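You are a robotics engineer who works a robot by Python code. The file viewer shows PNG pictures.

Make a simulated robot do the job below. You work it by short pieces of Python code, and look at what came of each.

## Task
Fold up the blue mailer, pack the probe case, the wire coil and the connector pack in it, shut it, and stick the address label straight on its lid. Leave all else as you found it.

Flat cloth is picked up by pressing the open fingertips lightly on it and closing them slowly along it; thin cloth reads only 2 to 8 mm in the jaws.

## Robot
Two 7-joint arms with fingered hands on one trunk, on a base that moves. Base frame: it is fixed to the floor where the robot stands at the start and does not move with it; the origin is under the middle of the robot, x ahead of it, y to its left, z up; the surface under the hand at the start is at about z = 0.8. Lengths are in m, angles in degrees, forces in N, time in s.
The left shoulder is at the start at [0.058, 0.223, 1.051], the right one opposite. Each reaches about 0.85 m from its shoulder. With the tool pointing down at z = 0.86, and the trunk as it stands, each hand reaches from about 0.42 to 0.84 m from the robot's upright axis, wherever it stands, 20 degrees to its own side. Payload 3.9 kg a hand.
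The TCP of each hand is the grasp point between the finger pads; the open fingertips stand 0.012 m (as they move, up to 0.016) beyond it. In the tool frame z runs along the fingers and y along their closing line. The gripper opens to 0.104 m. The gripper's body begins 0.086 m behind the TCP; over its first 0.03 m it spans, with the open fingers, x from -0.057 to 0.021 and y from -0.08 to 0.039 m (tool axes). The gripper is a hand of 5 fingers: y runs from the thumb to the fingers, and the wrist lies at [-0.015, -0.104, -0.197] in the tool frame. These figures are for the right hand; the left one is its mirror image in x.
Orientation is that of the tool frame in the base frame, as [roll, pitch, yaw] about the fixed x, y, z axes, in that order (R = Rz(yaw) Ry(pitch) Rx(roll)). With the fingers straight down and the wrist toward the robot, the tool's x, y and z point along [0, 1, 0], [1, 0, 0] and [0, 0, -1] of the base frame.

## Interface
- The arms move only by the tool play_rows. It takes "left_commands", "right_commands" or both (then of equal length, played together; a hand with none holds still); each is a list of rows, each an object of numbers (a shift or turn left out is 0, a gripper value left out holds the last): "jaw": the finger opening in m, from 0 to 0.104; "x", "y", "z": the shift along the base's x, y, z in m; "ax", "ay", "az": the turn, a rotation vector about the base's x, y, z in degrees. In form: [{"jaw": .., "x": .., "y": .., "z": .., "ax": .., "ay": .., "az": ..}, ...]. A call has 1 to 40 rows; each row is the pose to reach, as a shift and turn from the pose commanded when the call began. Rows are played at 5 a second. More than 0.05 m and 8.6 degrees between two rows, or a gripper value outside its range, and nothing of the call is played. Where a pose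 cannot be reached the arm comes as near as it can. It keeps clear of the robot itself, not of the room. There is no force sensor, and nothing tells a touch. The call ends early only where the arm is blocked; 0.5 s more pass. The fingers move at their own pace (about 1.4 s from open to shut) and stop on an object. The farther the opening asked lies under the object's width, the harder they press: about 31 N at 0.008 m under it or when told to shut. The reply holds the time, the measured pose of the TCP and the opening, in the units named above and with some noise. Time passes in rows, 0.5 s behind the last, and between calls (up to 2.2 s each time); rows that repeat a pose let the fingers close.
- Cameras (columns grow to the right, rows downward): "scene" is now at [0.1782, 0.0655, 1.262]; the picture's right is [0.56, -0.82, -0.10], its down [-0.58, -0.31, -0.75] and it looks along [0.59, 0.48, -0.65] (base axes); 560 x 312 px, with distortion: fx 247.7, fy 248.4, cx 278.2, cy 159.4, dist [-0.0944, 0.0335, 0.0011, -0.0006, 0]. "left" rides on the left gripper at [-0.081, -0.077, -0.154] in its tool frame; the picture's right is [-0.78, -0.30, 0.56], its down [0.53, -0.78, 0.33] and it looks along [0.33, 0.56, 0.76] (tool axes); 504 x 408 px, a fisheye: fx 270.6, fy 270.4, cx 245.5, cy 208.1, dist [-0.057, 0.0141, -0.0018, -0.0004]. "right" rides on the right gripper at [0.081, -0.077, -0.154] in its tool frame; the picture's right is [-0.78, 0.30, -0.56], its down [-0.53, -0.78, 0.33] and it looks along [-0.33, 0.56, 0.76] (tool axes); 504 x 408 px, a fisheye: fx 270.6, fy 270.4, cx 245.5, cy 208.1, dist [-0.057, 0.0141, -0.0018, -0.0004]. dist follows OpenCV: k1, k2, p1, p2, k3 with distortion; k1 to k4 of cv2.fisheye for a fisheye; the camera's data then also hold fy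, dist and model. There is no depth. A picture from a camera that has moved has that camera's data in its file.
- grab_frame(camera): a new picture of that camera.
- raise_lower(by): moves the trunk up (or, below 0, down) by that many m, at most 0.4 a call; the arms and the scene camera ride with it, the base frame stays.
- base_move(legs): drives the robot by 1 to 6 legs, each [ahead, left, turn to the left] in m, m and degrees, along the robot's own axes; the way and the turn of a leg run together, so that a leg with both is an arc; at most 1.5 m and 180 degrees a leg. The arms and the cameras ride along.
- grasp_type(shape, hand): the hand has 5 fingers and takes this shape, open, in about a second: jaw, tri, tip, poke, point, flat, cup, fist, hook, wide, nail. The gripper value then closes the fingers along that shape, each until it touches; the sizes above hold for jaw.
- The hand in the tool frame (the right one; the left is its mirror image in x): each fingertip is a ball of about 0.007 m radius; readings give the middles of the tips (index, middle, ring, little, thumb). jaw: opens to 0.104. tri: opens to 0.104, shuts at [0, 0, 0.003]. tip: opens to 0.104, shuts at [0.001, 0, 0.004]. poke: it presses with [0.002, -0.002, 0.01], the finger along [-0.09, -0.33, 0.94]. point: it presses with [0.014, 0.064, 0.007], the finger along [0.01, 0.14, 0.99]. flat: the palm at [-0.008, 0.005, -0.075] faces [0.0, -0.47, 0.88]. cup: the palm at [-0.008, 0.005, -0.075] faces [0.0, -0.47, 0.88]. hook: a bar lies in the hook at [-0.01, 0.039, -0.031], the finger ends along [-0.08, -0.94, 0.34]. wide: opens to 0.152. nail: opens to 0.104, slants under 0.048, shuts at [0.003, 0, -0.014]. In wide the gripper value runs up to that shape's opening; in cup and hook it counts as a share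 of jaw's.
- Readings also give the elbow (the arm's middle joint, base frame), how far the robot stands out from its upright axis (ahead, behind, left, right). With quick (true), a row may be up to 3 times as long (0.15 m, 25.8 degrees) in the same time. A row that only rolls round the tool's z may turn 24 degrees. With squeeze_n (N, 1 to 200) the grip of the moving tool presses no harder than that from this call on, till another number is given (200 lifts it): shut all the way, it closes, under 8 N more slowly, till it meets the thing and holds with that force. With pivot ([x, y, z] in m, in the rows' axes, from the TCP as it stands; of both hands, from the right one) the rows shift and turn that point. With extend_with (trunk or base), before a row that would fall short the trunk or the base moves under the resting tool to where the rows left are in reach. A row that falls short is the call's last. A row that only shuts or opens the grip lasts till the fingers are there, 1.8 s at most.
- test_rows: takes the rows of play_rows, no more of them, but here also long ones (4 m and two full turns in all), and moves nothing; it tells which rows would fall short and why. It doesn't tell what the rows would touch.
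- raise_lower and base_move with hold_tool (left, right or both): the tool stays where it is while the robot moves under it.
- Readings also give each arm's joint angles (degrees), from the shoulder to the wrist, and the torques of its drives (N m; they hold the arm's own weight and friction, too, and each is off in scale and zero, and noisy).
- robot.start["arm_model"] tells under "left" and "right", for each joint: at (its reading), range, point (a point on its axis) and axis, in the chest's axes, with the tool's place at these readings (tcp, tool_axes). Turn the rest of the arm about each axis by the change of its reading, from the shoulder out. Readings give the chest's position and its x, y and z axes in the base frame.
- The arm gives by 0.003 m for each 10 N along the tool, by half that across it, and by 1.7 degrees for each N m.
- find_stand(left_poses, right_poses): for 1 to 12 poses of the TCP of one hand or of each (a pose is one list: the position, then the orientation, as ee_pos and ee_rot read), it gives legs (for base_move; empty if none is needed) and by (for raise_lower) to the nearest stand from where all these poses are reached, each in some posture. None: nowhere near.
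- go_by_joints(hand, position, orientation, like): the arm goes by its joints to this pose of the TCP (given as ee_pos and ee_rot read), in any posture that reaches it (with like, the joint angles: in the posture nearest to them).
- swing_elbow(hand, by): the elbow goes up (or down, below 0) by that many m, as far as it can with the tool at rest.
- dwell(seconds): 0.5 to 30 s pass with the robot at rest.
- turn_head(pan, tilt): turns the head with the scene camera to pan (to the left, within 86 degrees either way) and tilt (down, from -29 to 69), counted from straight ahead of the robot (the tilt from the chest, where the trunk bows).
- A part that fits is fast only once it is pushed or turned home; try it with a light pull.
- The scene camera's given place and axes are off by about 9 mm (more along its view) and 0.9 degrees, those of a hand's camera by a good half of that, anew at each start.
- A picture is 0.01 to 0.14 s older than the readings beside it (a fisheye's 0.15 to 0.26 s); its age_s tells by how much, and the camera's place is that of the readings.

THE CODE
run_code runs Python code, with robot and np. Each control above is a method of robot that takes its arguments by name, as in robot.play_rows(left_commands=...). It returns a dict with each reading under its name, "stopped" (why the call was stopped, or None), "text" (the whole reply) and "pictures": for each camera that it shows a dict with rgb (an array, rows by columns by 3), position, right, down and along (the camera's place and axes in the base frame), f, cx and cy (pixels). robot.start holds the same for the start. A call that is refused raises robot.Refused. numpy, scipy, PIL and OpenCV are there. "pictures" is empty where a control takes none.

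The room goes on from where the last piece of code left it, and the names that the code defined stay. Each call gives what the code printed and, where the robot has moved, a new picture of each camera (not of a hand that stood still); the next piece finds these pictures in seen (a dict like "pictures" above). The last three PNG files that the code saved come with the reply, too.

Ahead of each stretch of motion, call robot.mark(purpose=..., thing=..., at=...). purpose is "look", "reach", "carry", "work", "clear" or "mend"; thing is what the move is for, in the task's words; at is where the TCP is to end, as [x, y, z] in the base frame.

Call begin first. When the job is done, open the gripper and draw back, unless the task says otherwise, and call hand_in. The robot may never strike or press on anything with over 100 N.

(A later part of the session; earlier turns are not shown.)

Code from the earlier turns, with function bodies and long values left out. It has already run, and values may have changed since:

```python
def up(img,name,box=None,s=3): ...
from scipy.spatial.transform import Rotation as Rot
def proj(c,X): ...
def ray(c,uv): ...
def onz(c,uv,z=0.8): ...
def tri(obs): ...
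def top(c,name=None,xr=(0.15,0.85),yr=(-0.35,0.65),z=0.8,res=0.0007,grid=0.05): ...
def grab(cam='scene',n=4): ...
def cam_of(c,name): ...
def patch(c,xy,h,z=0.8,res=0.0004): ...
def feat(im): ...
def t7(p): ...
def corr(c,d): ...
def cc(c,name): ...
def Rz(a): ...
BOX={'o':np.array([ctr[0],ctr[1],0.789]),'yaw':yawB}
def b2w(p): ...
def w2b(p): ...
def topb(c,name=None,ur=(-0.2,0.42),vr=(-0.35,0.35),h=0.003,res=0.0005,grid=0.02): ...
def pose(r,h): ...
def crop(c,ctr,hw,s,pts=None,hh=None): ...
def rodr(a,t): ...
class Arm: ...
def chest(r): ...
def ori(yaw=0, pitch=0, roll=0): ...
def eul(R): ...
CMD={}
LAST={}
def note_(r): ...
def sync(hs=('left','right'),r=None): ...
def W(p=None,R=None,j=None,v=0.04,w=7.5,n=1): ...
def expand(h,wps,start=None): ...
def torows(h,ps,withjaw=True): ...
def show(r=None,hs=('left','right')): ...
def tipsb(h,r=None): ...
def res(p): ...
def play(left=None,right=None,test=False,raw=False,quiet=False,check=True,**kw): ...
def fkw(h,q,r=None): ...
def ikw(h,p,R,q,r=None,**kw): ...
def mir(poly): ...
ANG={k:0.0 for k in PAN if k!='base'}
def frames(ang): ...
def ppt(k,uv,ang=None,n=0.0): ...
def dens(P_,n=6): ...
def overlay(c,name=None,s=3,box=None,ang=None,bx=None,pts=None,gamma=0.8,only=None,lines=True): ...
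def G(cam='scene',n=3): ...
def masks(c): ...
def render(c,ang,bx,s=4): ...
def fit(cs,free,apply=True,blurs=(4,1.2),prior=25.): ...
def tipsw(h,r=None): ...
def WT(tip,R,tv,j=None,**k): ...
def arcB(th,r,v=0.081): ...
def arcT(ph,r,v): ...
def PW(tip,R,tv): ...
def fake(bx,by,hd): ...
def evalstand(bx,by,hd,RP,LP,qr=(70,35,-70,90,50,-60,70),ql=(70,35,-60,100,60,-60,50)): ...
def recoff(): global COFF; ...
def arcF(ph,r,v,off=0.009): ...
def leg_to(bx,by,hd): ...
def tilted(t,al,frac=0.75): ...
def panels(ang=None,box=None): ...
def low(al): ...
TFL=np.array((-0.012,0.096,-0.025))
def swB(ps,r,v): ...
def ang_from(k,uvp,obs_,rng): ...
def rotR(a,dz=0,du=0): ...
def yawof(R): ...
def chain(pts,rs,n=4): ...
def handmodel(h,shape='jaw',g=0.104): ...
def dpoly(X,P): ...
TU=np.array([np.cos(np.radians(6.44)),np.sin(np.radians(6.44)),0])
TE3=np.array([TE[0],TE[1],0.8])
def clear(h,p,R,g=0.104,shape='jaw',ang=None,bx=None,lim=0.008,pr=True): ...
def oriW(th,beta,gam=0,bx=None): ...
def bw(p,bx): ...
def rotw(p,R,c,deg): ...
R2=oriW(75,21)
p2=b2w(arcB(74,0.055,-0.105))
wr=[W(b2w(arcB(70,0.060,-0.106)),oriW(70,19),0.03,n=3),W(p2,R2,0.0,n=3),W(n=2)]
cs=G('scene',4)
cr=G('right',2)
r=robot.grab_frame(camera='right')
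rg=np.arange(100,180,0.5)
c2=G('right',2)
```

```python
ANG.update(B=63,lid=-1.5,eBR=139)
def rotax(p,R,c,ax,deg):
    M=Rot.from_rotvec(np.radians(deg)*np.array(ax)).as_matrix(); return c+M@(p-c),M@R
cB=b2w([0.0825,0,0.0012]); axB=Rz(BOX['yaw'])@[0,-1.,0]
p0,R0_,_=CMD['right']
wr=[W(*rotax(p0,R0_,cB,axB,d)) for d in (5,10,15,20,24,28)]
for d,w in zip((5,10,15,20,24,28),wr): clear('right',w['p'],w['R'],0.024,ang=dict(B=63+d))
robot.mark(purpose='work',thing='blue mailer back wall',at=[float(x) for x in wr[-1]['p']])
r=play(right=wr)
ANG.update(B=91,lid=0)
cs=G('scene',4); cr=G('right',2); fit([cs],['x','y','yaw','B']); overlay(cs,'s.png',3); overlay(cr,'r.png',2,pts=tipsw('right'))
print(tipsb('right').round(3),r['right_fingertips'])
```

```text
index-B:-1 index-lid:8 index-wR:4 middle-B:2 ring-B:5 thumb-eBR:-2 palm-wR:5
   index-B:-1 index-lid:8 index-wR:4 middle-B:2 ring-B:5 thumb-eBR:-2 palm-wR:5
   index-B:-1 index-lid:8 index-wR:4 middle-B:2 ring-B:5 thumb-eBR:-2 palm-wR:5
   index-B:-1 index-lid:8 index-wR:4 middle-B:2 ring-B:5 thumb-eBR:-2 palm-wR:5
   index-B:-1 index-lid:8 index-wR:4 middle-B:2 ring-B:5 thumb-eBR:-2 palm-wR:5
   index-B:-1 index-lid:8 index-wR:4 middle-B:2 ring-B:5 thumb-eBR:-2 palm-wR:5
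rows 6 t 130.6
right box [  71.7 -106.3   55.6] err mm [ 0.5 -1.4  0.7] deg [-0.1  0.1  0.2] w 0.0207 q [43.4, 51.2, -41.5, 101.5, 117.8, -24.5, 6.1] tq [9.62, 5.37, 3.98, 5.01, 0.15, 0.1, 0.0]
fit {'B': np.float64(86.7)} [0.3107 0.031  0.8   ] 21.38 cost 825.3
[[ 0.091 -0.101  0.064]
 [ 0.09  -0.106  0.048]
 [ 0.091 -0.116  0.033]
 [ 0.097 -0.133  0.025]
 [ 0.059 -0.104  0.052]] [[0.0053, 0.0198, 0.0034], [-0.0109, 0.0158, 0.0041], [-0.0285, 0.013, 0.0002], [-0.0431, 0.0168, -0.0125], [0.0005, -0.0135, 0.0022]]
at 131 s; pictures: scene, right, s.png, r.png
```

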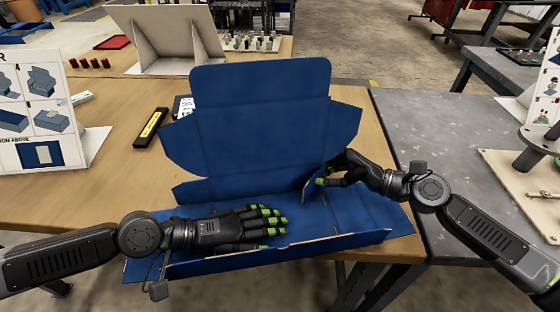

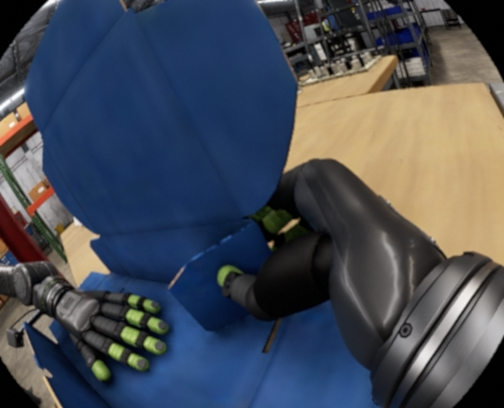

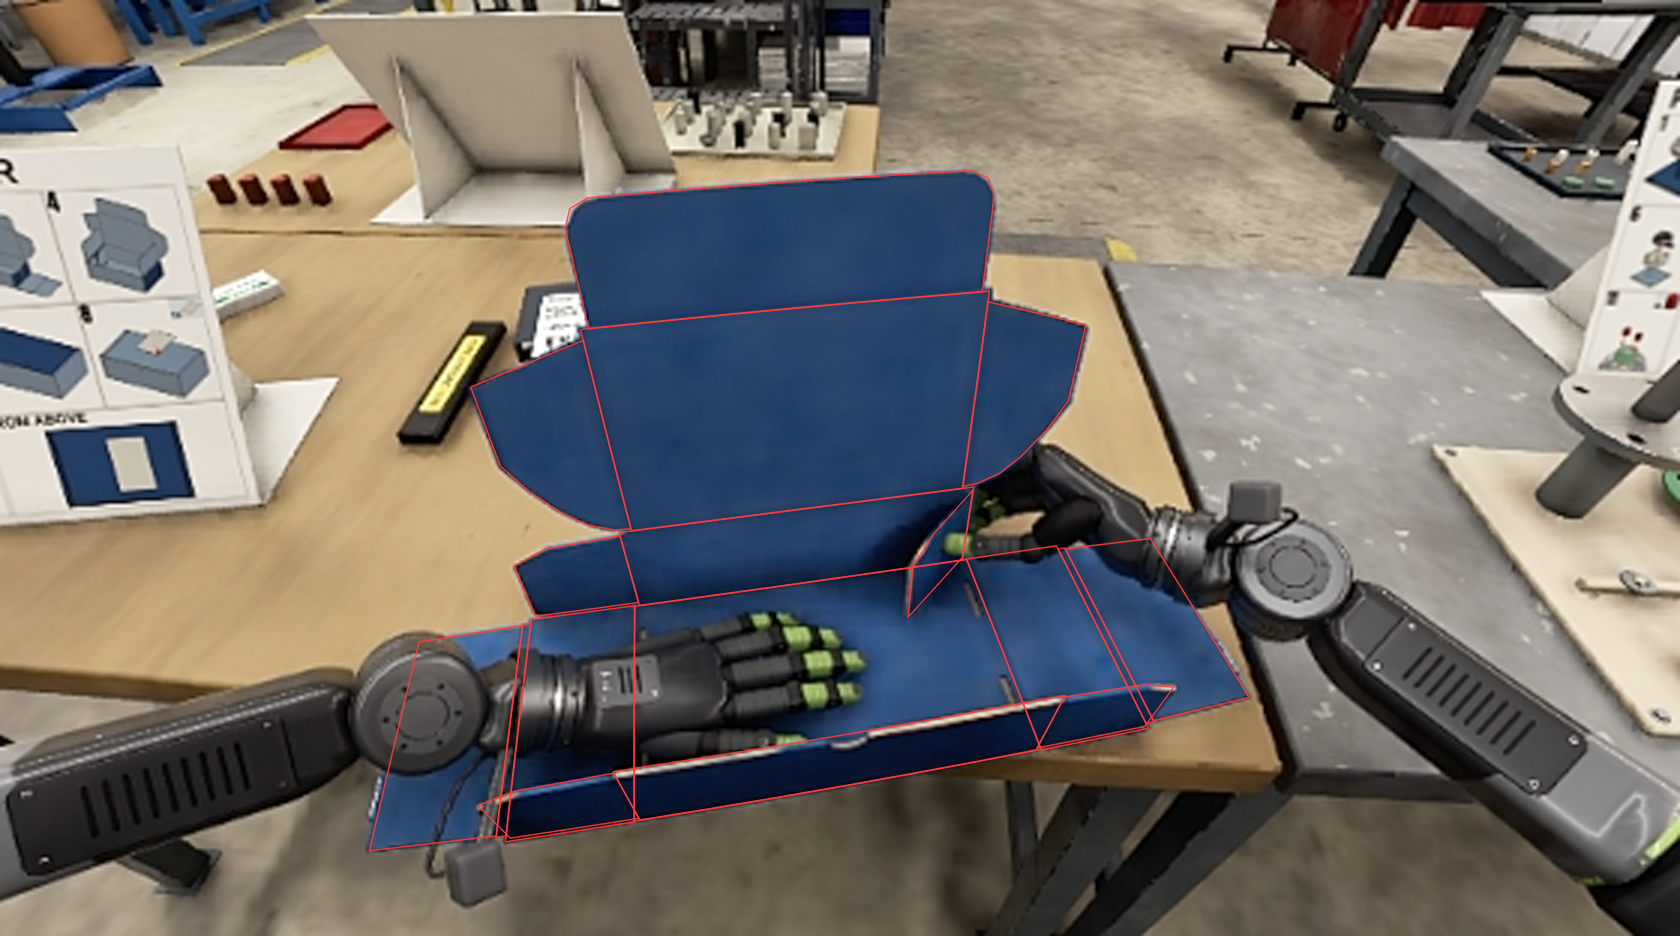

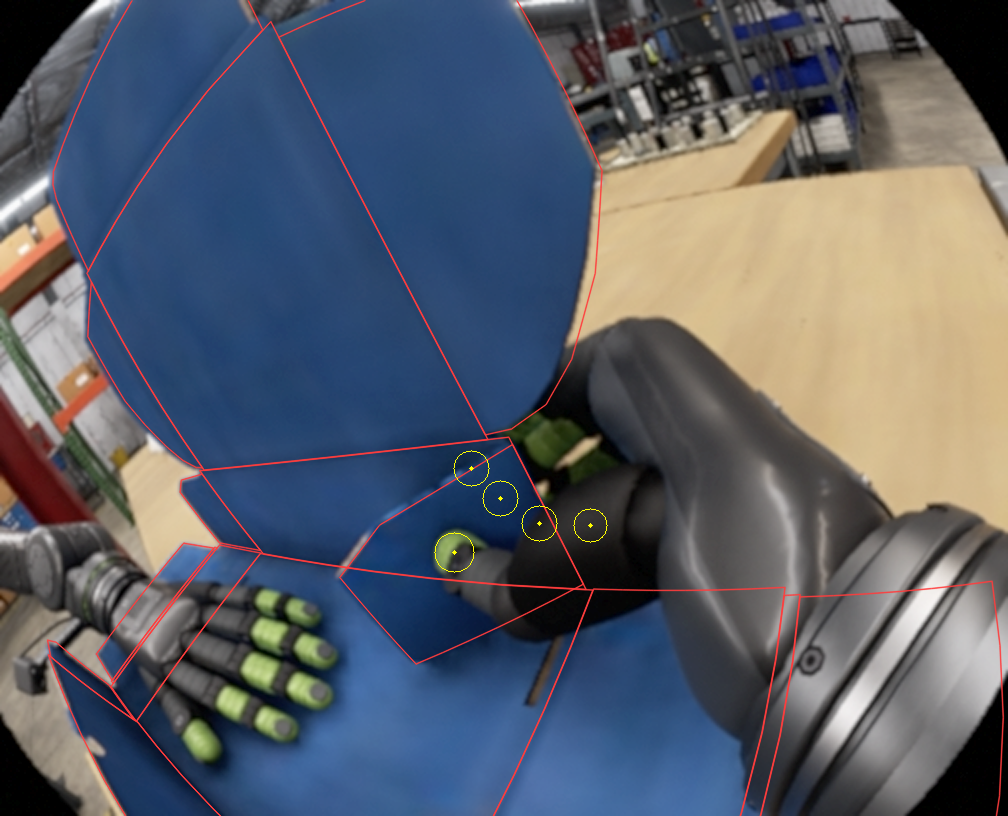

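```python
TML=np.array([0.0112,0.1055,-0.0202])
def earang(h,p,R,k,shape='flat',g=0.104,e0=0,ang=None):
    # smallest ear angle >= e0 at which the hand no longer cuts it
    X=np.vstack([np.c_[S[:,:3]@R.T+p,S[:,3]] for S in handmodel(h,shape,g).values()])
    for e in np.arange(e0,140,1.):
        a=dict(ANG); a.update(ang or {}); a[k]=e
        if (dpoly(X[:,:3],panels(a)[k])-X[:,3]-0.0015).min()>0: return e
    return 140
def earpt(k,e,rho,h,off=0.009):
    su=1 if k[1]=='B' else -1; sv=1 if k[2]=='L' else -1; a=np.radians(e)
    hu=0.0825 if su>0 else -0.082-h/np.tan(np.radians(ANG['F']))
    return np.array([hu+su*(-rho*np.sin(a)+off*np.cos(a)),sv*(0.1275+rho*np.cos(a)+off*np.sin(a)),h])
ANG['B']=91
Rb=ori(-88,16); H=0.042
wlA=[WT([-0.018,0.0,0.04],ori(-84,18),TFL,v=0.025),WT([0.0,0.12,H],ori(-86,17),TFL),WT([0.04,0.215,H],Rb,TFL),WT([0.085,0.228,H],Rb,TFL,v=0.03),WT([0.099,0.212,H],Rb,TFL,v=0.02),WT([0.098,0.186,H],Rb,TFL,v=0.02)]
wlA+=[WT(earpt('eBL',e,0.06,H),Rb,TFL) for e in (12,30,48,66,82,94,102)]
e=0
for i,(p,R,j) in enumerate(expand('left',wlA)):
    e=earang('left',p,R,'eBL',e0=e); print(i,w2b(p+R@TFL).round(3),e,end=''); clear('left',p,R,shape='flat',ang={'eBL':e})
play(left=wlA,test=True)
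```

```text
0 [-0.02  -0.008  0.008] 0.0   index-base:0 index-table:2 middle-base:-3 middle-table:0 ring-base:-3 ring-table:0 little-base:-1 little-table:1 thumb-base:5 cam-eFL:4
1 [-0.019 -0.004  0.024] 0.0   
2 [-0.018  0.     0.04 ] 0.0   
3 [-0.013  0.03   0.041] 0.0   
4 [-0.009  0.06   0.041] 0.0   
5 [-0.004  0.09   0.042] 0.0   
6 [0.    0.12  0.042] 0.0   
7 [0.013 0.152 0.042] 82.0   index-eBL:5 middle-eBL:0
8 [0.027 0.183 0.042] 82.0   
9 [0.04  0.215 0.042] 82.0   
10 [0.062 0.221 0.042] 82.0   
11 [0.085 0.228 0.042] 82.0   
12 [0.092 0.22  0.042] 82.0   
13 [0.099 0.212 0.042] 82.0   
14 [0.098 0.199 0.042] 82.0   
15 [0.098 0.186 0.042] 82.0   
16 [0.079 0.188 0.042] 82.0   
17 [0.06  0.184 0.042] 82.0   
18 [0.044 0.174 0.042] 82.0   
19 [0.031 0.16  0.042] 82.0   
20 [0.024 0.145 0.042] 92.0   middle-eBL:0
21 [0.022 0.132 0.042] 112.0   middle-eBL:1 ring-B:8 ring-eBL:2
22 [0.022 0.124 0.042] 136.0   ring-B:7 ring-eBL:0
23 rows: every row is in reach
left fingertips at the last pose, as now bent (base frame): [[0.288, 0.152, 0.843], [0.314, 0.151, 0.842], [0.33, 0.17, 0.843], [0.34, 0.201, 0.848], [0.244, 0.182, 0.853]]
at 131 s; pictures: scene
```

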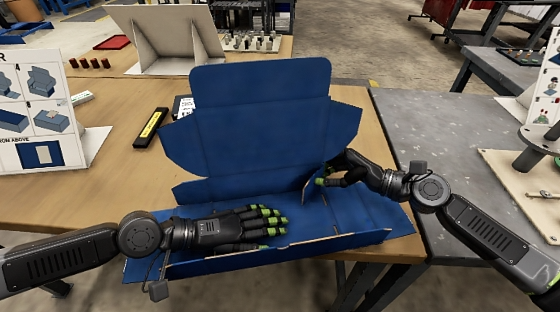

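```python
wlA=[WT([-0.018,0.0,0.04],ori(-84,18),TFL,v=0.025),WT([-0.006,0.175,H],ori(-86,17),TFL,v=0.045),WT([0.03,0.218,H],Rb,TFL),WT([0.085,0.230,H],Rb,TFL,v=0.03),WT([0.099,0.212,H],Rb,TFL,v=0.03),WT([0.098,0.188,H],Rb,TFL,v=0.03)]
wlA+=[WT(earpt('eBL',e,0.061,H),ori(y,16),TFL) for e,y in ((12,-88),(30,-88),(48,-85),(64,-81))]
wlA+=[WT(earpt('eBL',e,0.06,H),ori(y,16),TML) for e,y in ((80,-76),(96,-72),(110,-70))]
def sim(h,wl,k,shape='flat',tv=TML,e=0,start=None,ang=None):
    for i,(p,R,j) in enumerate(expand(h,wl,start)):
        e=earang(h,p,R,k,shape,j,e0=e,ang=ang); print(i,w2b(p+R@tv).round(3),e,end=''); clear(h,p,R,j,shape=shape,ang=dict(ang or {},**{k:e}))
sim('left',wlA,'eBL')
wlB=[WT([0.005,0.165,H],ori(-66,16),TML),WT([-0.04,0.222,H],ori(-55,16),TML),WT([-0.092,0.226,H],ori(-46,16),TML,v=0.03),WT([-0.115,0.20,H],ori(-42,16),TML),WT([-0.11,0.18,H],ori(-42,16),TML)]
wlB+=[WT(earpt('eFL',e,0.055,H),ori(y,16),TML) for e,y in ((8,-44),(28,-51),(48,-58),(66,-65),(82,-72),(97,-79),(110,-86))]
sim('left',wlB,'eFL',start=expand('left',wlA)[-1],ang=dict(eBL=87))
r=play(left=wlA+wlB,test=True)
```

```text
0 [ 0.005 -0.016  0.007] 0.0   index-base:0 index-table:2 middle-base:-3 middle-table:0 ring-base:-3 ring-table:0 little-base:-1 little-table:1 thumb-base:5 cam-eFL:4
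1 [ 0.005 -0.012  0.023] 0.0   
2 [ 0.006 -0.008  0.038] 0.0   
3 [0.009 0.035 0.039] 0.0   
4 [0.012 0.079 0.039] 0.0   
5 [0.015 0.123 0.04 ] 0.0   
6 [0.018 0.166 0.04 ] 0.0   
7 [0.036 0.187 0.04 ] 0.0   
8 [0.054 0.208 0.04 ] 0.0   ring-eBL:7
9 [0.081 0.214 0.04 ] 0.0   middle-eBL:1
10 [0.109 0.22  0.04 ] 0.0   
11 [0.123 0.202 0.04 ] 0.0   
12 [0.122 0.178 0.04 ] 0.0   
13 [0.102 0.179 0.04 ] 9.0   index-eBL:0
14 [0.083 0.175 0.04 ] 28.0   index-eBL:1
15 [0.067 0.167 0.04 ] 47.0   index-eBL:1
16 [0.056 0.156 0.04 ] 64.0   index-eBL:1 middle-eBL:6
17 [0.041 0.151 0.041] 74.0   index-eBL:1 middle-eBL:3
18 [0.025 0.147 0.042] 80.0   index-eBL:1 middle-eBL:1
19 [0.022 0.13  0.042] 96.0   index-eBL:5 middle-eBL:0
20 [0.023 0.115 0.042] 110.0   middle-eBL:0
0 [0.014 0.14  0.042] 0.0   index-eBL:7 middle-eBL:1
1 [0.005 0.165 0.042] 0.0   thumb-eFL:5
2 [-0.017  0.193  0.042] 0.0   thumb-eFL:3
3 [-0.04   0.222  0.042] 0.0   
4 [-0.057  0.223  0.042] 0.0   index-eFL:6
5 [-0.074  0.224  0.042] 0.0   
6 [-0.092  0.226  0.042] 0.0   
7 [-0.103  0.213  0.042] 0.0   
8 [-0.115  0.2    0.042] 0.0   
9 [-0.11   0.18   0.042] 0.0   
10 [-0.085  0.183  0.042] 12.0   middle-eFL:4 ring-eFL:1
11 [-0.066  0.18   0.042] 28.0   middle-eFL:1 ring-eFL:0
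12 [-0.049  0.171  0.042] 48.0   middle-eFL:1 ring-eFL:5
13 [-0.038  0.158  0.042] 66.0   middle-eFL:1
14 [-0.031  0.144  0.042] 82.0   index-eFL:5 middle-eFL:1
15 [-0.029  0.13   0.042] 97.0   index-eFL:2 middle-eFL:0
16 [-0.029  0.117  0.042] 110.0   index-eFL:0 middle-eFL:0 ring-eBL:6
38 rows: left hand would fall short: row 28, 29, 30, 31, 32, 33 (row 28: joint 4 at its end (1 is at the shoulder); short by 0.023 m and 3.0 degrees; another posture of the arm reaches the last pose; with extend_with the robot looks for a place from which the rows are in reach)
left fingertips at the last pose, as now bent (base frame): [[0.218, 0.127, 0.845], [0.243, 0.127, 0.843], [0.258, 0.146, 0.845], [0.268, 0.178, 0.85], [0.172, 0.155, 0.854]]
at 131 s; pictures: scene
```

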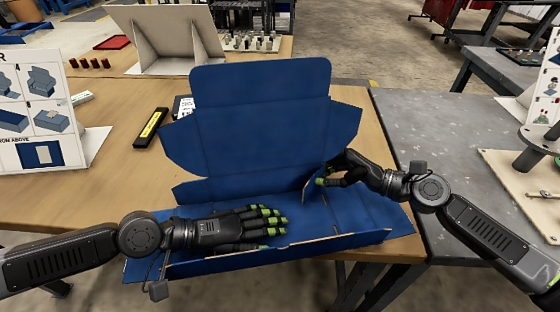

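```python
wlA[2]=WT([0.03,0.222,H],Rb,TFL); wlA[3]=WT([0.085,0.234,H],Rb,TFL,v=0.03)
wlB1=[WT([0.012,0.165,H],ori(-70,16),TML),WT([-0.02,0.226,H],ori(-68,16),TML)]
wlB2=[WT([-0.095,0.236,H],ori(-64,16),TML),WT([-0.12,0.205,H],ori(-63,16),TML),WT([-0.116,0.174,H],ori(-63,16),TML)]
wlB2+=[WT(earpt('eFL',e,0.053,H,o),ori(y,16),TML) for e,y,o in ((0,-63,0.016),(20,-64,0.013),(42,-66,0.01),(64,-70,0.009),(82,-75,0.009),(97,-80,0.009),(110,-84,0.009))]
sim('left',wlB1+wlB2,'eFL',start=expand('left',wlA)[-1],ang=dict(eBL=87))
r=play(left=wlA+wlB1+wlB2,test=True)
p0,R0_,_=CMD['right']
p1,R1=rotax(p0,R0_,b2w([0.0825,0,0.0012]),axB,4)
robot.mark(purpose='work',thing='blue mailer left back ear',at=[float(x) for x in wlA[-1]['p']])
r=play(left=[W(n=1)]+wlA+[W(n=1)]+wlB1,right=[W(p1-[0,0,0.001],R1,n=2)])
ANG.update(eBL=87,B=91)
cs=G('scene',4); cr=G('right',2); cl=G('left',2); fit([cs],['x','y','yaw','B','eBL']); overlay(cs,'s.png',3); overlay(cr,'r.png',2); overlay(cl,'l.png',2)
print(r['right_fingertips'])
```

```text
0 [0.018 0.14  0.042] 0.0   index-eBL:5 middle-eBL:1
1 [0.012 0.165 0.042] 0.0   
2 [-0.004  0.195  0.042] 0.0   
3 [-0.02   0.226  0.042] 0.0   
4 [-0.045  0.229  0.042] 0.0   
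5 [-0.07   0.233  0.042] 0.0   
6 [-0.095  0.236  0.042] 0.0   
7 [-0.107  0.22   0.042] 0.0   
8 [-0.12   0.205  0.042] 0.0   
9 [-0.116  0.174  0.042] 0.0   
10 [-0.1    0.18   0.042] 6.0   ring-eFL:0
11 [-0.078  0.182  0.042] 23.0   middle-eFL:7 ring-eFL:0
12 [-0.056  0.174  0.042] 42.0   middle-eFL:2 ring-eFL:1
13 [-0.041  0.159  0.042] 64.0   middle-eFL:1 ring-eFL:7
14 [-0.033  0.144  0.042] 82.0   index-eFL:7 middle-eFL:1
15 [-0.03   0.13   0.042] 97.0   index-eFL:3 middle-eFL:0
16 [-0.031  0.118  0.042] 112.0   index-eFL:0 middle-eFL:2 ring-eBL:8
38 rows: left hand would fall short: row 31 (row 31: joint 4 at its end (1 is at the shoulder); short by 0.008 m and 0.0 degrees; another posture of the arm reaches the last pose; with extend_with the robot looks for a place from which the rows are in reach)
left fingertips at the last pose, as now bent (base frame): [[0.216, 0.126, 0.845], [0.241, 0.127, 0.843], [0.256, 0.147, 0.845], [0.264, 0.178, 0.85], [0.169, 0.153, 0.854]]
rows 27 t 137.2
left box [-64.7 307.8  -5.4] err mm [ 1.6 -2.9  1.1] deg [-0.   0.3  0.1] w 0.0961 q [74.1, 97.4, -85.9, 124.9, 131.8, -32.1, -68.2] tq [4.3, 5.4, 5.42, 1.19, 0.5, 0.33, -0.06]
right box [  68.4 -106.8   55.9] err mm [ 0.5 -1.8  2.9] deg [-0.2  0.2  0.1] w 0.0154 q [40.1, 50.2, -38.4, 102.0, 121.2, -24.0, -1.6] tq [8.66, 6.65, 3.19, 2.96, -0.22, 0.21, -0.15]
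fit {'B': np.float64(90.9), 'eBL': np.float64(64.9)} [0.315  0.0441 0.8   ] 15.13 cost 904.9
[[0.006, 0.0176, 0.0046], [-0.0102, 0.0134, 0.004], [-0.0266, 0.0084, -0.0018], [-0.0418, 0.0139, -0.0117], [-0.0008, -0.0143, 0.0025]]
at 137 s; pictures: scene, right, left, s.png, r.png, l.png
```

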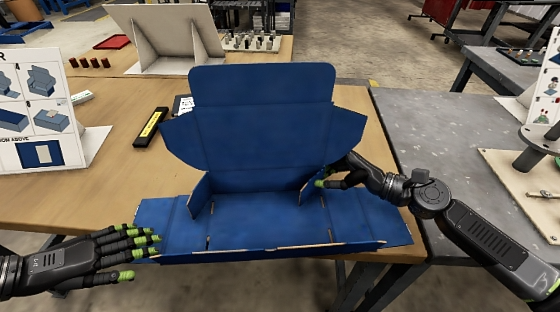

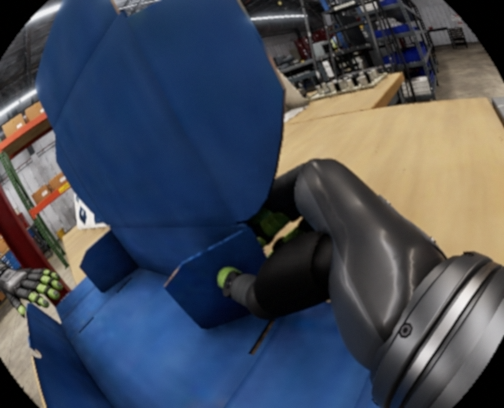

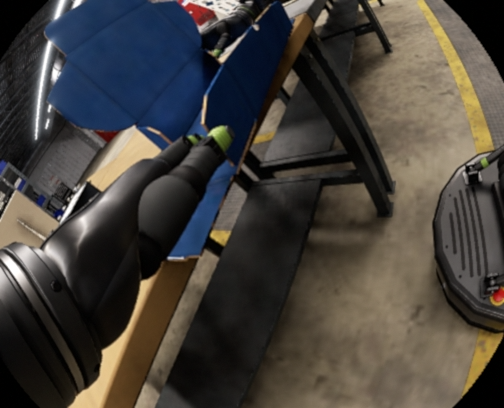

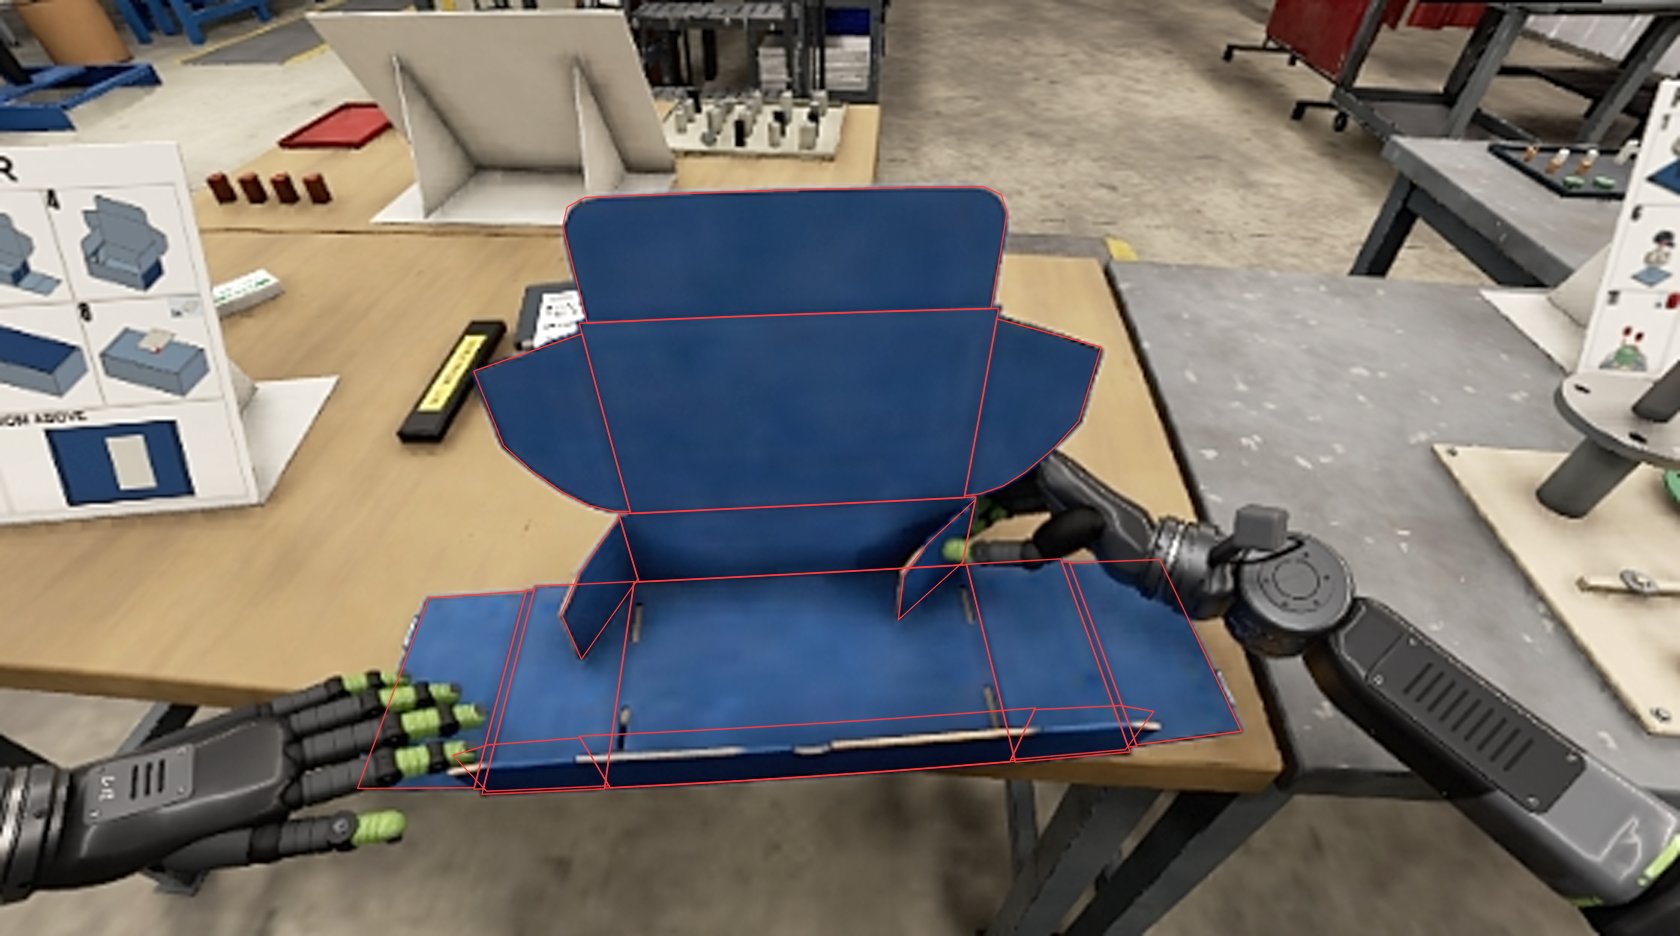

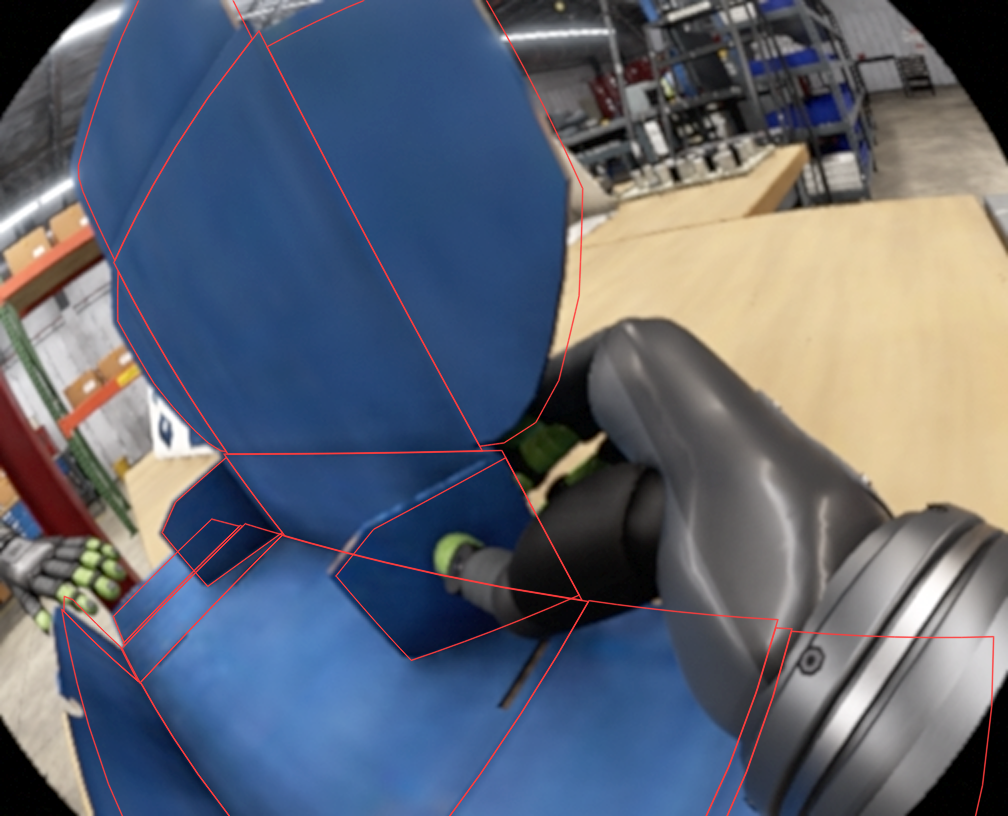

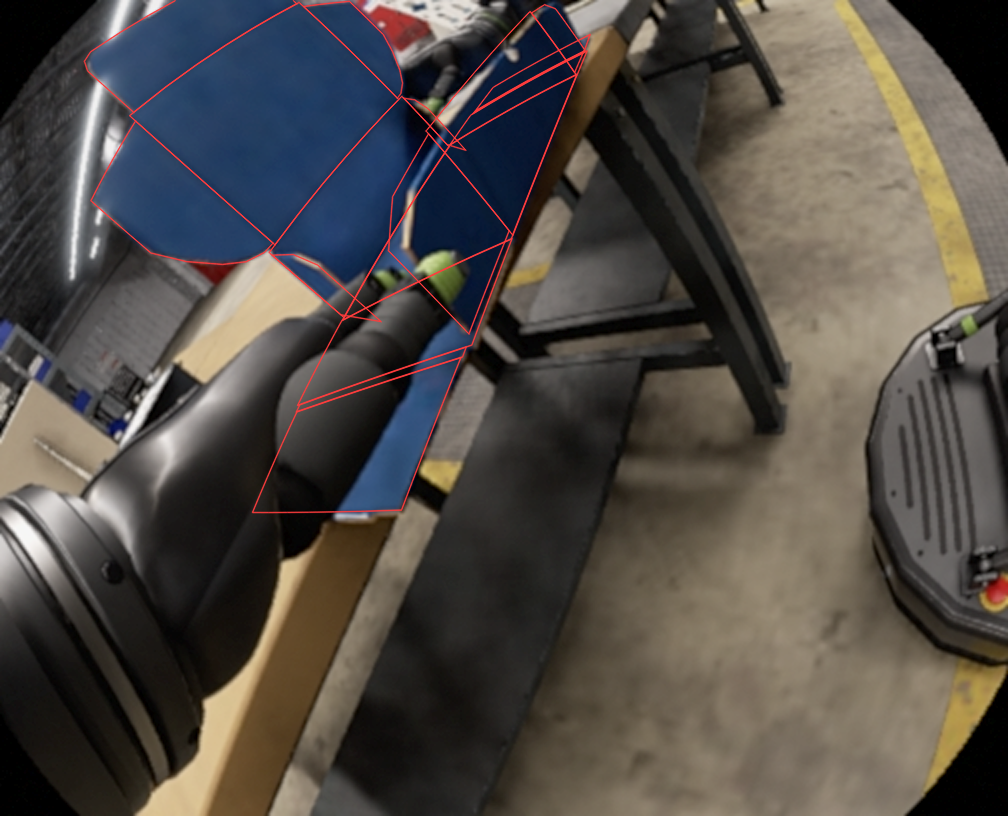

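```python
print(tipsb('right').round(3)); print(tipsb('left').round(3))
print(ang_from('F',(-159,127.5),[(cs,(577/3-.33,759/3-.33))],np.arange(60,100,.5)),ang_from('F',(-159,-127.5),[(cs,(1036/3-.33,730/3-.33))],np.arange(60,100,.5)))
ANG['F']=79
fit([cs],['x','y','yaw','B','eBL','F','eFL','eFR'])
overlay(cs,'s.png',5,box=(100,140,440,280)); overlay(cr,'r.png',5,box=(150,160,370,350),lines=False,gamma=0.6,pts=tipsw('right'))
print([ (v, round(float(-((b2w([0,v,0])-TE3)@TU)/(Rz(BOX['yaw'])[:,0]@TU)),3)) for v in (-0.28,-0.2,-0.13,0,0.13,0.2,0.28)])
```

```text
[[ 0.087 -0.102  0.065]
 [ 0.088 -0.108  0.049]
 [ 0.088 -0.12   0.035]
 [ 0.098 -0.133  0.027]
 [ 0.059 -0.11   0.05 ]]
[[-0.074  0.207  0.045]
 [-0.049  0.208  0.043]
 [-0.035  0.227  0.044]
 [-0.027  0.259  0.051]
 [-0.121  0.231  0.055]]
(np.float64(0.4041911715862535), np.float64(77.5)) (np.float64(1.2961473267695758), np.float64(77.5))
fit {'B': np.float64(90.9), 'eBL': np.float64(64.9), 'F': np.float64(65.8), 'eFL': np.float64(2.1), 'eFR': np.float64(3.7)} [0.3153 0.0441 0.8   ] 15.17 cost 904.6
[(-0.28, -0.1), (-0.2, -0.087), (-0.13, -0.077), (0, -0.057), (0.13, -0.037), (0.2, -0.026), (0.28, -0.014)]
at 137 s; pictures: s.png, r.png
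```

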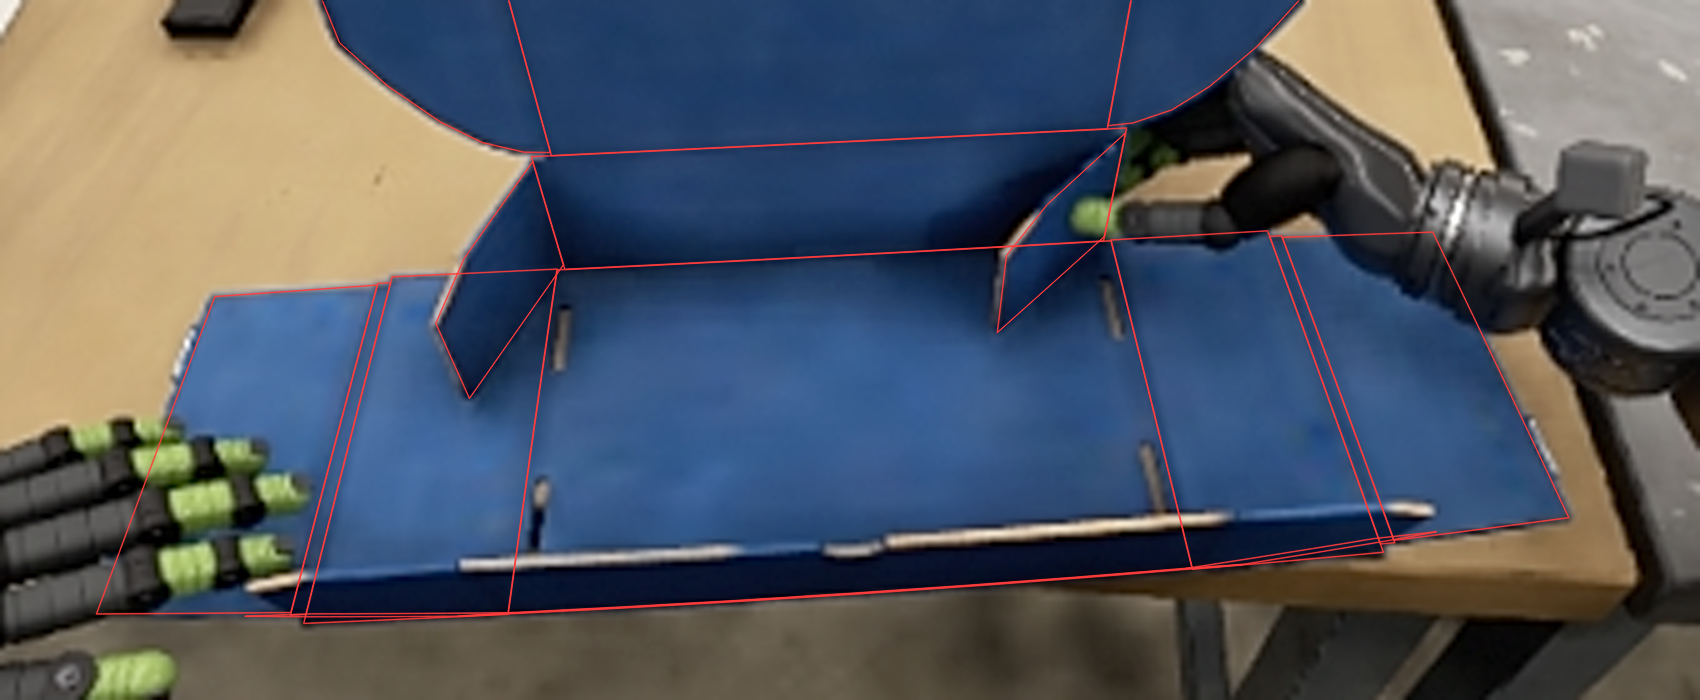

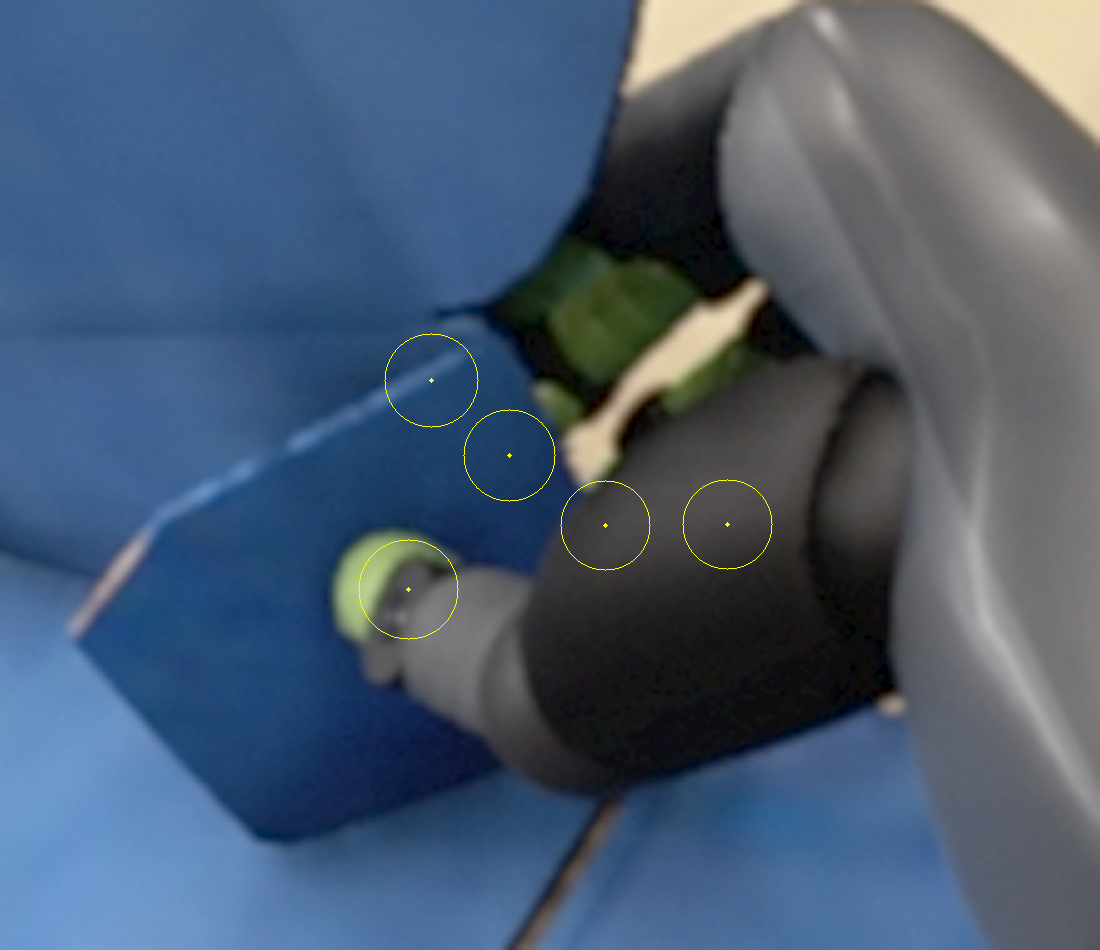

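```python
ANG.update(F=77.5,eFL=0,eFR=0)
pr,Rr=pose(LAST,'right')
clear('right',pr,Rr,0.015,ang=dict(F=134),lim=0.02)
def TP(tip,R,tv): return (b2w(tip)-R@np.array(tv),R)
TIL=np.array([-0.006,0.059,0.003])
LP=[TP([-0.125,-0.07,0.055],ori(-50,14),TML),TP([-0.06,-0.07,0.05],ori(-50,14),TML),TP([-0.125,0.175,H],ori(-60,16),TML),TP(earpt('eBL',110,0.06,H),ori(-70,16),TML),TP([-0.06,0.28,-0.015],ori(-90,55),TIL),TP([-0.04,0.14,0.135],ori(-90,55),TIL),(b2w([-0.025,0.1275,0.03]),ori(-90,0))]
print(LAST['robot x, y, heading'])
for st in ((-0.163,-0.082,15),(-0.26,-0.108,15),(-0.25,-0.06,15),(-0.25,-0.06,8)):
    evalstand(*st,[(pr,Rr)],LP,qr=LAST['right_joint angles'],ql=(70,50,-80,100,110,-40,-60))
```

```text
index-B:-6 index-eBR:8 index-lid:4 index-wR:6 middle-B:-1 middle-eBR:9 middle-lid:19 ring-B:4 ring-eBR:7 little-B:11 little-eBR:11 thumb-B:16 thumb-eBR:-1 palm-wR:8
[-0.1631, -0.0817, 15.2]
stand -0.163 -0.082 15
   right [ 33.  41. -23. 102. 103. -36.  10.] err 0.000 0.0 wrist(chest) [ 0.45 -0.31 -0.09] elbow z 0.82
   left [ 62.  35. -82. 144.  17. -85.  57.] err 0.083 12.5 wrist(chest) [ 0.23  0.1  -0.07] elbow z 0.87
   left [ 65.  38. -76. 144.  27. -73.  51.] err 0.009 1.2 wrist(chest) [ 0.25  0.12 -0.05] elbow z 0.89
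   left [ 73. 108. -93. 141. 124. -23. -64.] err 0.000 0.0 wrist(chest) [ 0.21  0.39 -0.07] elbow z 1.09
   left [ 45.  67. -41. 114. 105. -50. -44.] err 0.000 0.0 wrist(chest) [ 0.39  0.35 -0.03] elbow z 0.94
   left [  25.   38.    5.   64.  126. -109.  -94.] err 0.000 0.0 wrist(chest) [ 0.45  0.54 -0.21] elbow z 0.80
   left [ 29.  38.  -3.  99. 130. -81. -67.] err 0.000 0.0 wrist(chest) [ 0.44  0.4  -0.06] elbow z 0.81
   left [ 78.  51. -65. 110. 100. -71. -36.] err 0.000 0.0 wrist(chest) [0.43 0.23 0.05] elbow z 0.97
stand -0.26 -0.108 15
   right [ 48.  29. -24.  77. 105. -45.  -0.] err 0.000 0.0 wrist(chest) [ 0.55 -0.31 -0.07] elbow z 0.82
   left [ 67.  39. -74. 140.  33. -68.  47.] err 0.000 0.0 wrist(chest) [ 0.27  0.12 -0.03] elbow z 0.91
   left [ 68.  38. -70. 127.  40. -61.  37.] err 0.000 0.0 wrist(chest) [ 0.34  0.12 -0.02] elbow z 0.91
   left [ 44.  91. -54. 127. 119. -28. -51.] err 0.000 0.0 wrist(chest) [ 0.31  0.39 -0.05] elbow z 1.05
   left [ 57.  51. -42.  91. 102. -62. -49.] err 0.000 0.0 wrist(chest) [ 0.49  0.35 -0.01] elbow z 0.91
   left [  57.   32.   -7.   22.  112. -115. -107.] err 0.008 2.1 wrist(chest) [ 0.55  0.54 -0.19] elbow z 0.87
   left [ 49.  33. -14.  73. 127. -87. -73.] err 0.000 0.0 wrist(chest) [ 0.54  0.4  -0.04] elbow z 0.84
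   left [ 84.  39. -67.  84. 104. -75. -49.] err 0.000 0.0 wrist(chest) [0.53 0.23 0.07] elbow z 0.98
stand -0.25 -0.06 15
   right [ 44.  33. -18.  80. 107. -50.  -1.] err 0.000 0.0 wrist(chest) [ 0.53 -0.36 -0.08] elbow z 0.82
   left [ 71.  29. -81. 139.  27. -75.  56.] err 0.000 0.0 wrist(chest) [ 0.25  0.08 -0.04] elbow z 0.91
   left [ 71.  30. -76. 128.  34. -66.  46.] err 0.000 0.0 wrist(chest) [ 0.32  0.08 -0.03] elbow z 0.91
   left [ 43.  89. -54. 135.  97. -25. -29.] err 0.000 0.0 wrist(chest) [ 0.29  0.35 -0.05] elbow z 1.04
   left [ 57.  51. -46.  99.  97. -57. -41.] err 0.000 0.0 wrist(chest) [ 0.47  0.31 -0.01] elbow z 0.91
   left [  41.   32.   -5.   50.  121. -106.  -96.] err 0.000 0.0 wrist(chest) [ 0.53  0.49 -0.19] elbow z 0.82
   left [ 45.  32. -15.  83. 126. -79. -70.] err 0.000 0.0 wrist(chest) [ 0.52  0.35 -0.04] elbow z 0.83
   left [ 84.  37. -69.  90. 100. -72. -41.] err 0.000 0.0 wrist(chest) [0.51 0.19 0.07] elbow z 0.98
stand -0.25 -0.06 8
   right [ 52.  25. -27.  73. 107. -50.  -4.] err 0.000 0.0 wrist(chest) [ 0.56 -0.29 -0.07] elbow z 0.83
   left [ 68.  36. -79. 144.  24. -78.  59.] err 0.003 0.4 wrist(chest) [ 0.24  0.11 -0.04] elbow z 0.90
   left [ 67.  39. -72. 134.  31. -68.  49.] err 0.000 0.0 wrist(chest) [ 0.3   0.12 -0.03] elbow z 0.91
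   left [ 56. 102. -74. 138. 112. -16. -44.] err 0.000 0.0 wrist(chest) [ 0.24  0.39 -0.06] elbow z 1.09
   left [ 47.  61. -38. 105. 100. -53. -41.] err 0.000 0.0 wrist(chest) [ 0.43  0.37 -0.02] elbow z 0.92
   left [  30.   37.    6.   56.  123. -107.  -95.] err 0.000 0.0 wrist(chest) [ 0.46  0.55 -0.21] elbow z 0.81
   left [ 35.  37.  -4.  89. 127. -79. -68.] err 0.000 0.0 wrist(chest) [ 0.47  0.42 -0.05] elbow z 0.82
   left [ 80.  48. -64.  97. 100. -72. -39.] err 0.000 0.0 wrist(chest) [0.48 0.25 0.06] elbow z 0.97
at 137 s; pictures: none, as the robot has not moved
```

```python
TT=np.array([0,-0.059,0.002])
def ptF(th,r,v,off=0.009): return arcF(th,r,v,off)
cands=[('F0',ptF(77,0.06,-0.04,0.02),ori(-25,32),{}),('F1',ptF(134,0.06,-0.04),ori(-25,42),{'F':134}),
('eF0',[-0.105,0.185,0.045],ori(-25,30),{'F':89}),('eF1',earpt('eFL',112,0.058,0.045),ori(-75,30),{'F':89,'eFL':112}),
('eB0',earpt('eBL',65,0.062,0.045,0.015),ori(-85,30,20),{'F':89,'eFL':87}),('eB1',earpt('eBL',112,0.062,0.045),ori(-85,30,20),{'F':89,'eFL':87,'eBL':112}),
('eB1m',earpt('eBL',112,0.062,0.045),ori(-85,30,-20),{'F':89,'eFL':87,'eBL':112}),
('fl0',[-0.055,0.27,-0.022],ori(-80,60),{'F':89,'eFL':87,'eBL':87}),('fl1',[-0.04,0.13,0.135],ori(-85,30),{'F':89,'eFL':87,'eBL':87,'oL':90,'sL':10,'iL':10})]
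q=np.array([70,50,-70,120,70,-40,-10.])
for nm,t,R,a in cands:
    p,_=TP(t,R,TT); q,e,aa,Ps=ikw('left',p,R,q,it=80); pc,Rc=chest(LAST)
    print(nm,q.round(),round(e,3),(Rc.T@(Ps[5]-pc)).round(2),end=''); clear('left',p,R,0.104,ang=a,lim=0.012)
```

```text
F0 [  56.   11.  -69.  139.   -7. -100.   54.] 0.0 [ 0.21  0.03 -0.02]   
F1 [ 48.  15. -61. 133. -15. -78.  48.] 0.0 [ 0.26  0.04 -0.04]   thumb-F:0
eF0 [ 28.  71. -29. 144.  20. -55.  57.] 0.075 [ 0.27  0.28 -0.03]   
eF1 [ 56.  52. -45. 120.  98. -46. -28.] 0.0 [0.39 0.25 0.01]   thumb-eFL:-2
eB0 [ 49.  52. -35. 113. 100. -48. -52.] 0.0 [0.41 0.29 0.01]   ring-lid:6 little-lid:-2 thumb-eBL:7
eB1 [ 56.  49. -45. 117.  89. -42. -40.] 0.0 [0.4  0.24 0.01]   little-lid:9 thumb-eFL:6 thumb-eBL:1
eB1m [ 66.  33. -44.  82. 121. -78. -47.] 0.0 [0.54 0.25 0.03]   middle-lid:6 ring-lid:-12 little-lid:-8 thumb-eBL:1 thumb-wL:5 palm-lid:-11 palm-wL:-20 wrist-wL:-33
fl0 [ 14.  36.  11.  95. 132. -84. -78.] 0.0 [ 0.4   0.46 -0.15]   thumb-iL:-3
fl1 [ 65.  49. -36. 115. 112. -63. -31.] 0.0 [0.39 0.27 0.1 ]   thumb-iL:9
at 137 s; pictures: none, as the robot has not moved
```

```python
f=fake(-0.27,-0.111,15.2); q=np.array([60,30,-65,120,20,-70,30.])
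cands[0]=('F0',ptF(77,0.06,-0.04,0.02),ori(-32,32),{}); cands[1]=('F1',ptF(134,0.06,-0.04),ori(-32,42),{'F':134}); cands[2]=('eF0',[-0.11,0.185,0.045],ori(-45,30),{'F':89})
for nm,t,R,a in cands:
    p,_=TP(t,R,TT); q,e,aa,Ps=ikw('left',p,R,q,f,it=80); pc,Rc=chest(f)
    print(nm,q.round(),round(e,3),(Rc.T@(Ps[5]-pc)).round(2),end=''); clear('left',p,R,0.104,ang=a,lim=0.012)
wl=[WT([-0.045,0.225,0.075],ori(-64,20),TML,v=0.02),WT([-0.01,0.20,0.15],ori(-62,28),TML)]
for p,R,j in expand('left',wl): clear('left',p,R,shape='flat')
clear('left',wl[-1]['p'],wl[-1]['R'],0.104,lim=0.03)
robot.mark(purpose='mend',thing='blue mailer front wall',at=[float(x) for x in TP(*cands[0][1:3],TT)[0]])
r=play(left=wl)
note_(robot.grasp_type(shape='jaw',hand='left')); CMD['left'][2]=0.104
pr0=CMD['right'][0].copy()
r=note_(robot.base_move(legs=[[-0.11,0,0]],hold_tool='right')); print(r['stopped'],r['robot x, y, heading'])
sync(['left']); show(r)
cs=G('scene',4); fit([cs],['x','y','yaw','B','eBL']); overlay(cs,'s.png',3)
print(r['right_fingertips'])
```

```text
F0 [ 70.  22. -68. 122.  12. -71.  57.] 0.0 [0.33 0.05 0.  ]   
F1 [ 63.  22. -62. 113.   3. -55.  53.] 0.0 [ 0.38  0.06 -0.02]   thumb-F:0
eF0 [ 57.  66. -50. 125.  64. -32.  14.] 0.0 [0.36 0.29 0.01]   
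eF1 [ 64.  38. -44.  93. 103. -56. -42.] 0.0 [0.5  0.25 0.03]   thumb-eFL:-2
eB0 [ 62.  37. -37.  85. 102. -57. -65.] 0.0 [0.52 0.3  0.03]   ring-lid:6 little-lid:-2 thumb-eBL:7
eB1 [ 64.  35. -43.  90.  97. -51. -57.] 0.0 [0.51 0.24 0.03]   little-lid:9 thumb-eFL:6 thumb-eBL:1
eB1m [ 81.  14. -42.  36. 114. -93. -65.] 0.0 [0.65 0.25 0.05]   middle-lid:6 ring-lid:-12 little-lid:-8 thumb-eBL:1 thumb-wL:5 palm-lid:-11 palm-wL:-20 wrist-wL:-33
fl0 [ 38.  32.  -1.  69. 127. -89. -82.] 0.0 [ 0.51  0.46 -0.12]   thumb-iL:-3
fl1 [ 75.  37. -41.  88. 113. -70. -44.] 0.0 [0.5  0.27 0.12]   thumb-iL:9
   
   
   
   
   
   
rows 5 t 138.6
left box [-58.7 268.5  83.7] err mm [ 0.5 -0.1  1.1] deg [-0.1  0.5  0. ] w 0.0961 q [79.3, 94.8, -78.1, 121.0, 147.2, -36.8, -71.3] tq [5.33, 4.85, 6.38, 0.2, 0.67, 0.29, -0.12]
None [-0.2699, -0.1119, 14.7]
left box [-168.6  266.3   83.1] err mm [0. 0. 0.] deg [0. 0. 0.] w 0.0961 q [78.7, 92.1, -78.7, 117.4, 147.5, -37.6, -72.2] tq [6.06, 5.05, 6.4, 0.74, 0.69, 0.3, -0.14]
right box [  71.8 -111.3   54.6] err mm [ 0.8 -2.8  1.6] deg [0.  0.2 0.1] w 0.0151 q [55.6, 31.5, -37.6, 68.4, 120.8, -39.6, -10.4] tq [13.3, 3.89, 2.51, 3.84, -0.38, 0.72, -0.17]
fit {'B': np.float64(90.6), 'eBL': np.float64(66.6)} [0.3204 0.0507 0.8   ] 11.34 cost 828.0
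[[0.0067, 0.0174, 0.0026], [-0.0124, 0.0117, 0.0043], [-0.027, 0.0068, -0.0011], [-0.0418, 0.0139, -0.0117], [0.0009, -0.014, 0.0031]]
at 145 s; pictures: scene, left, s.png
```

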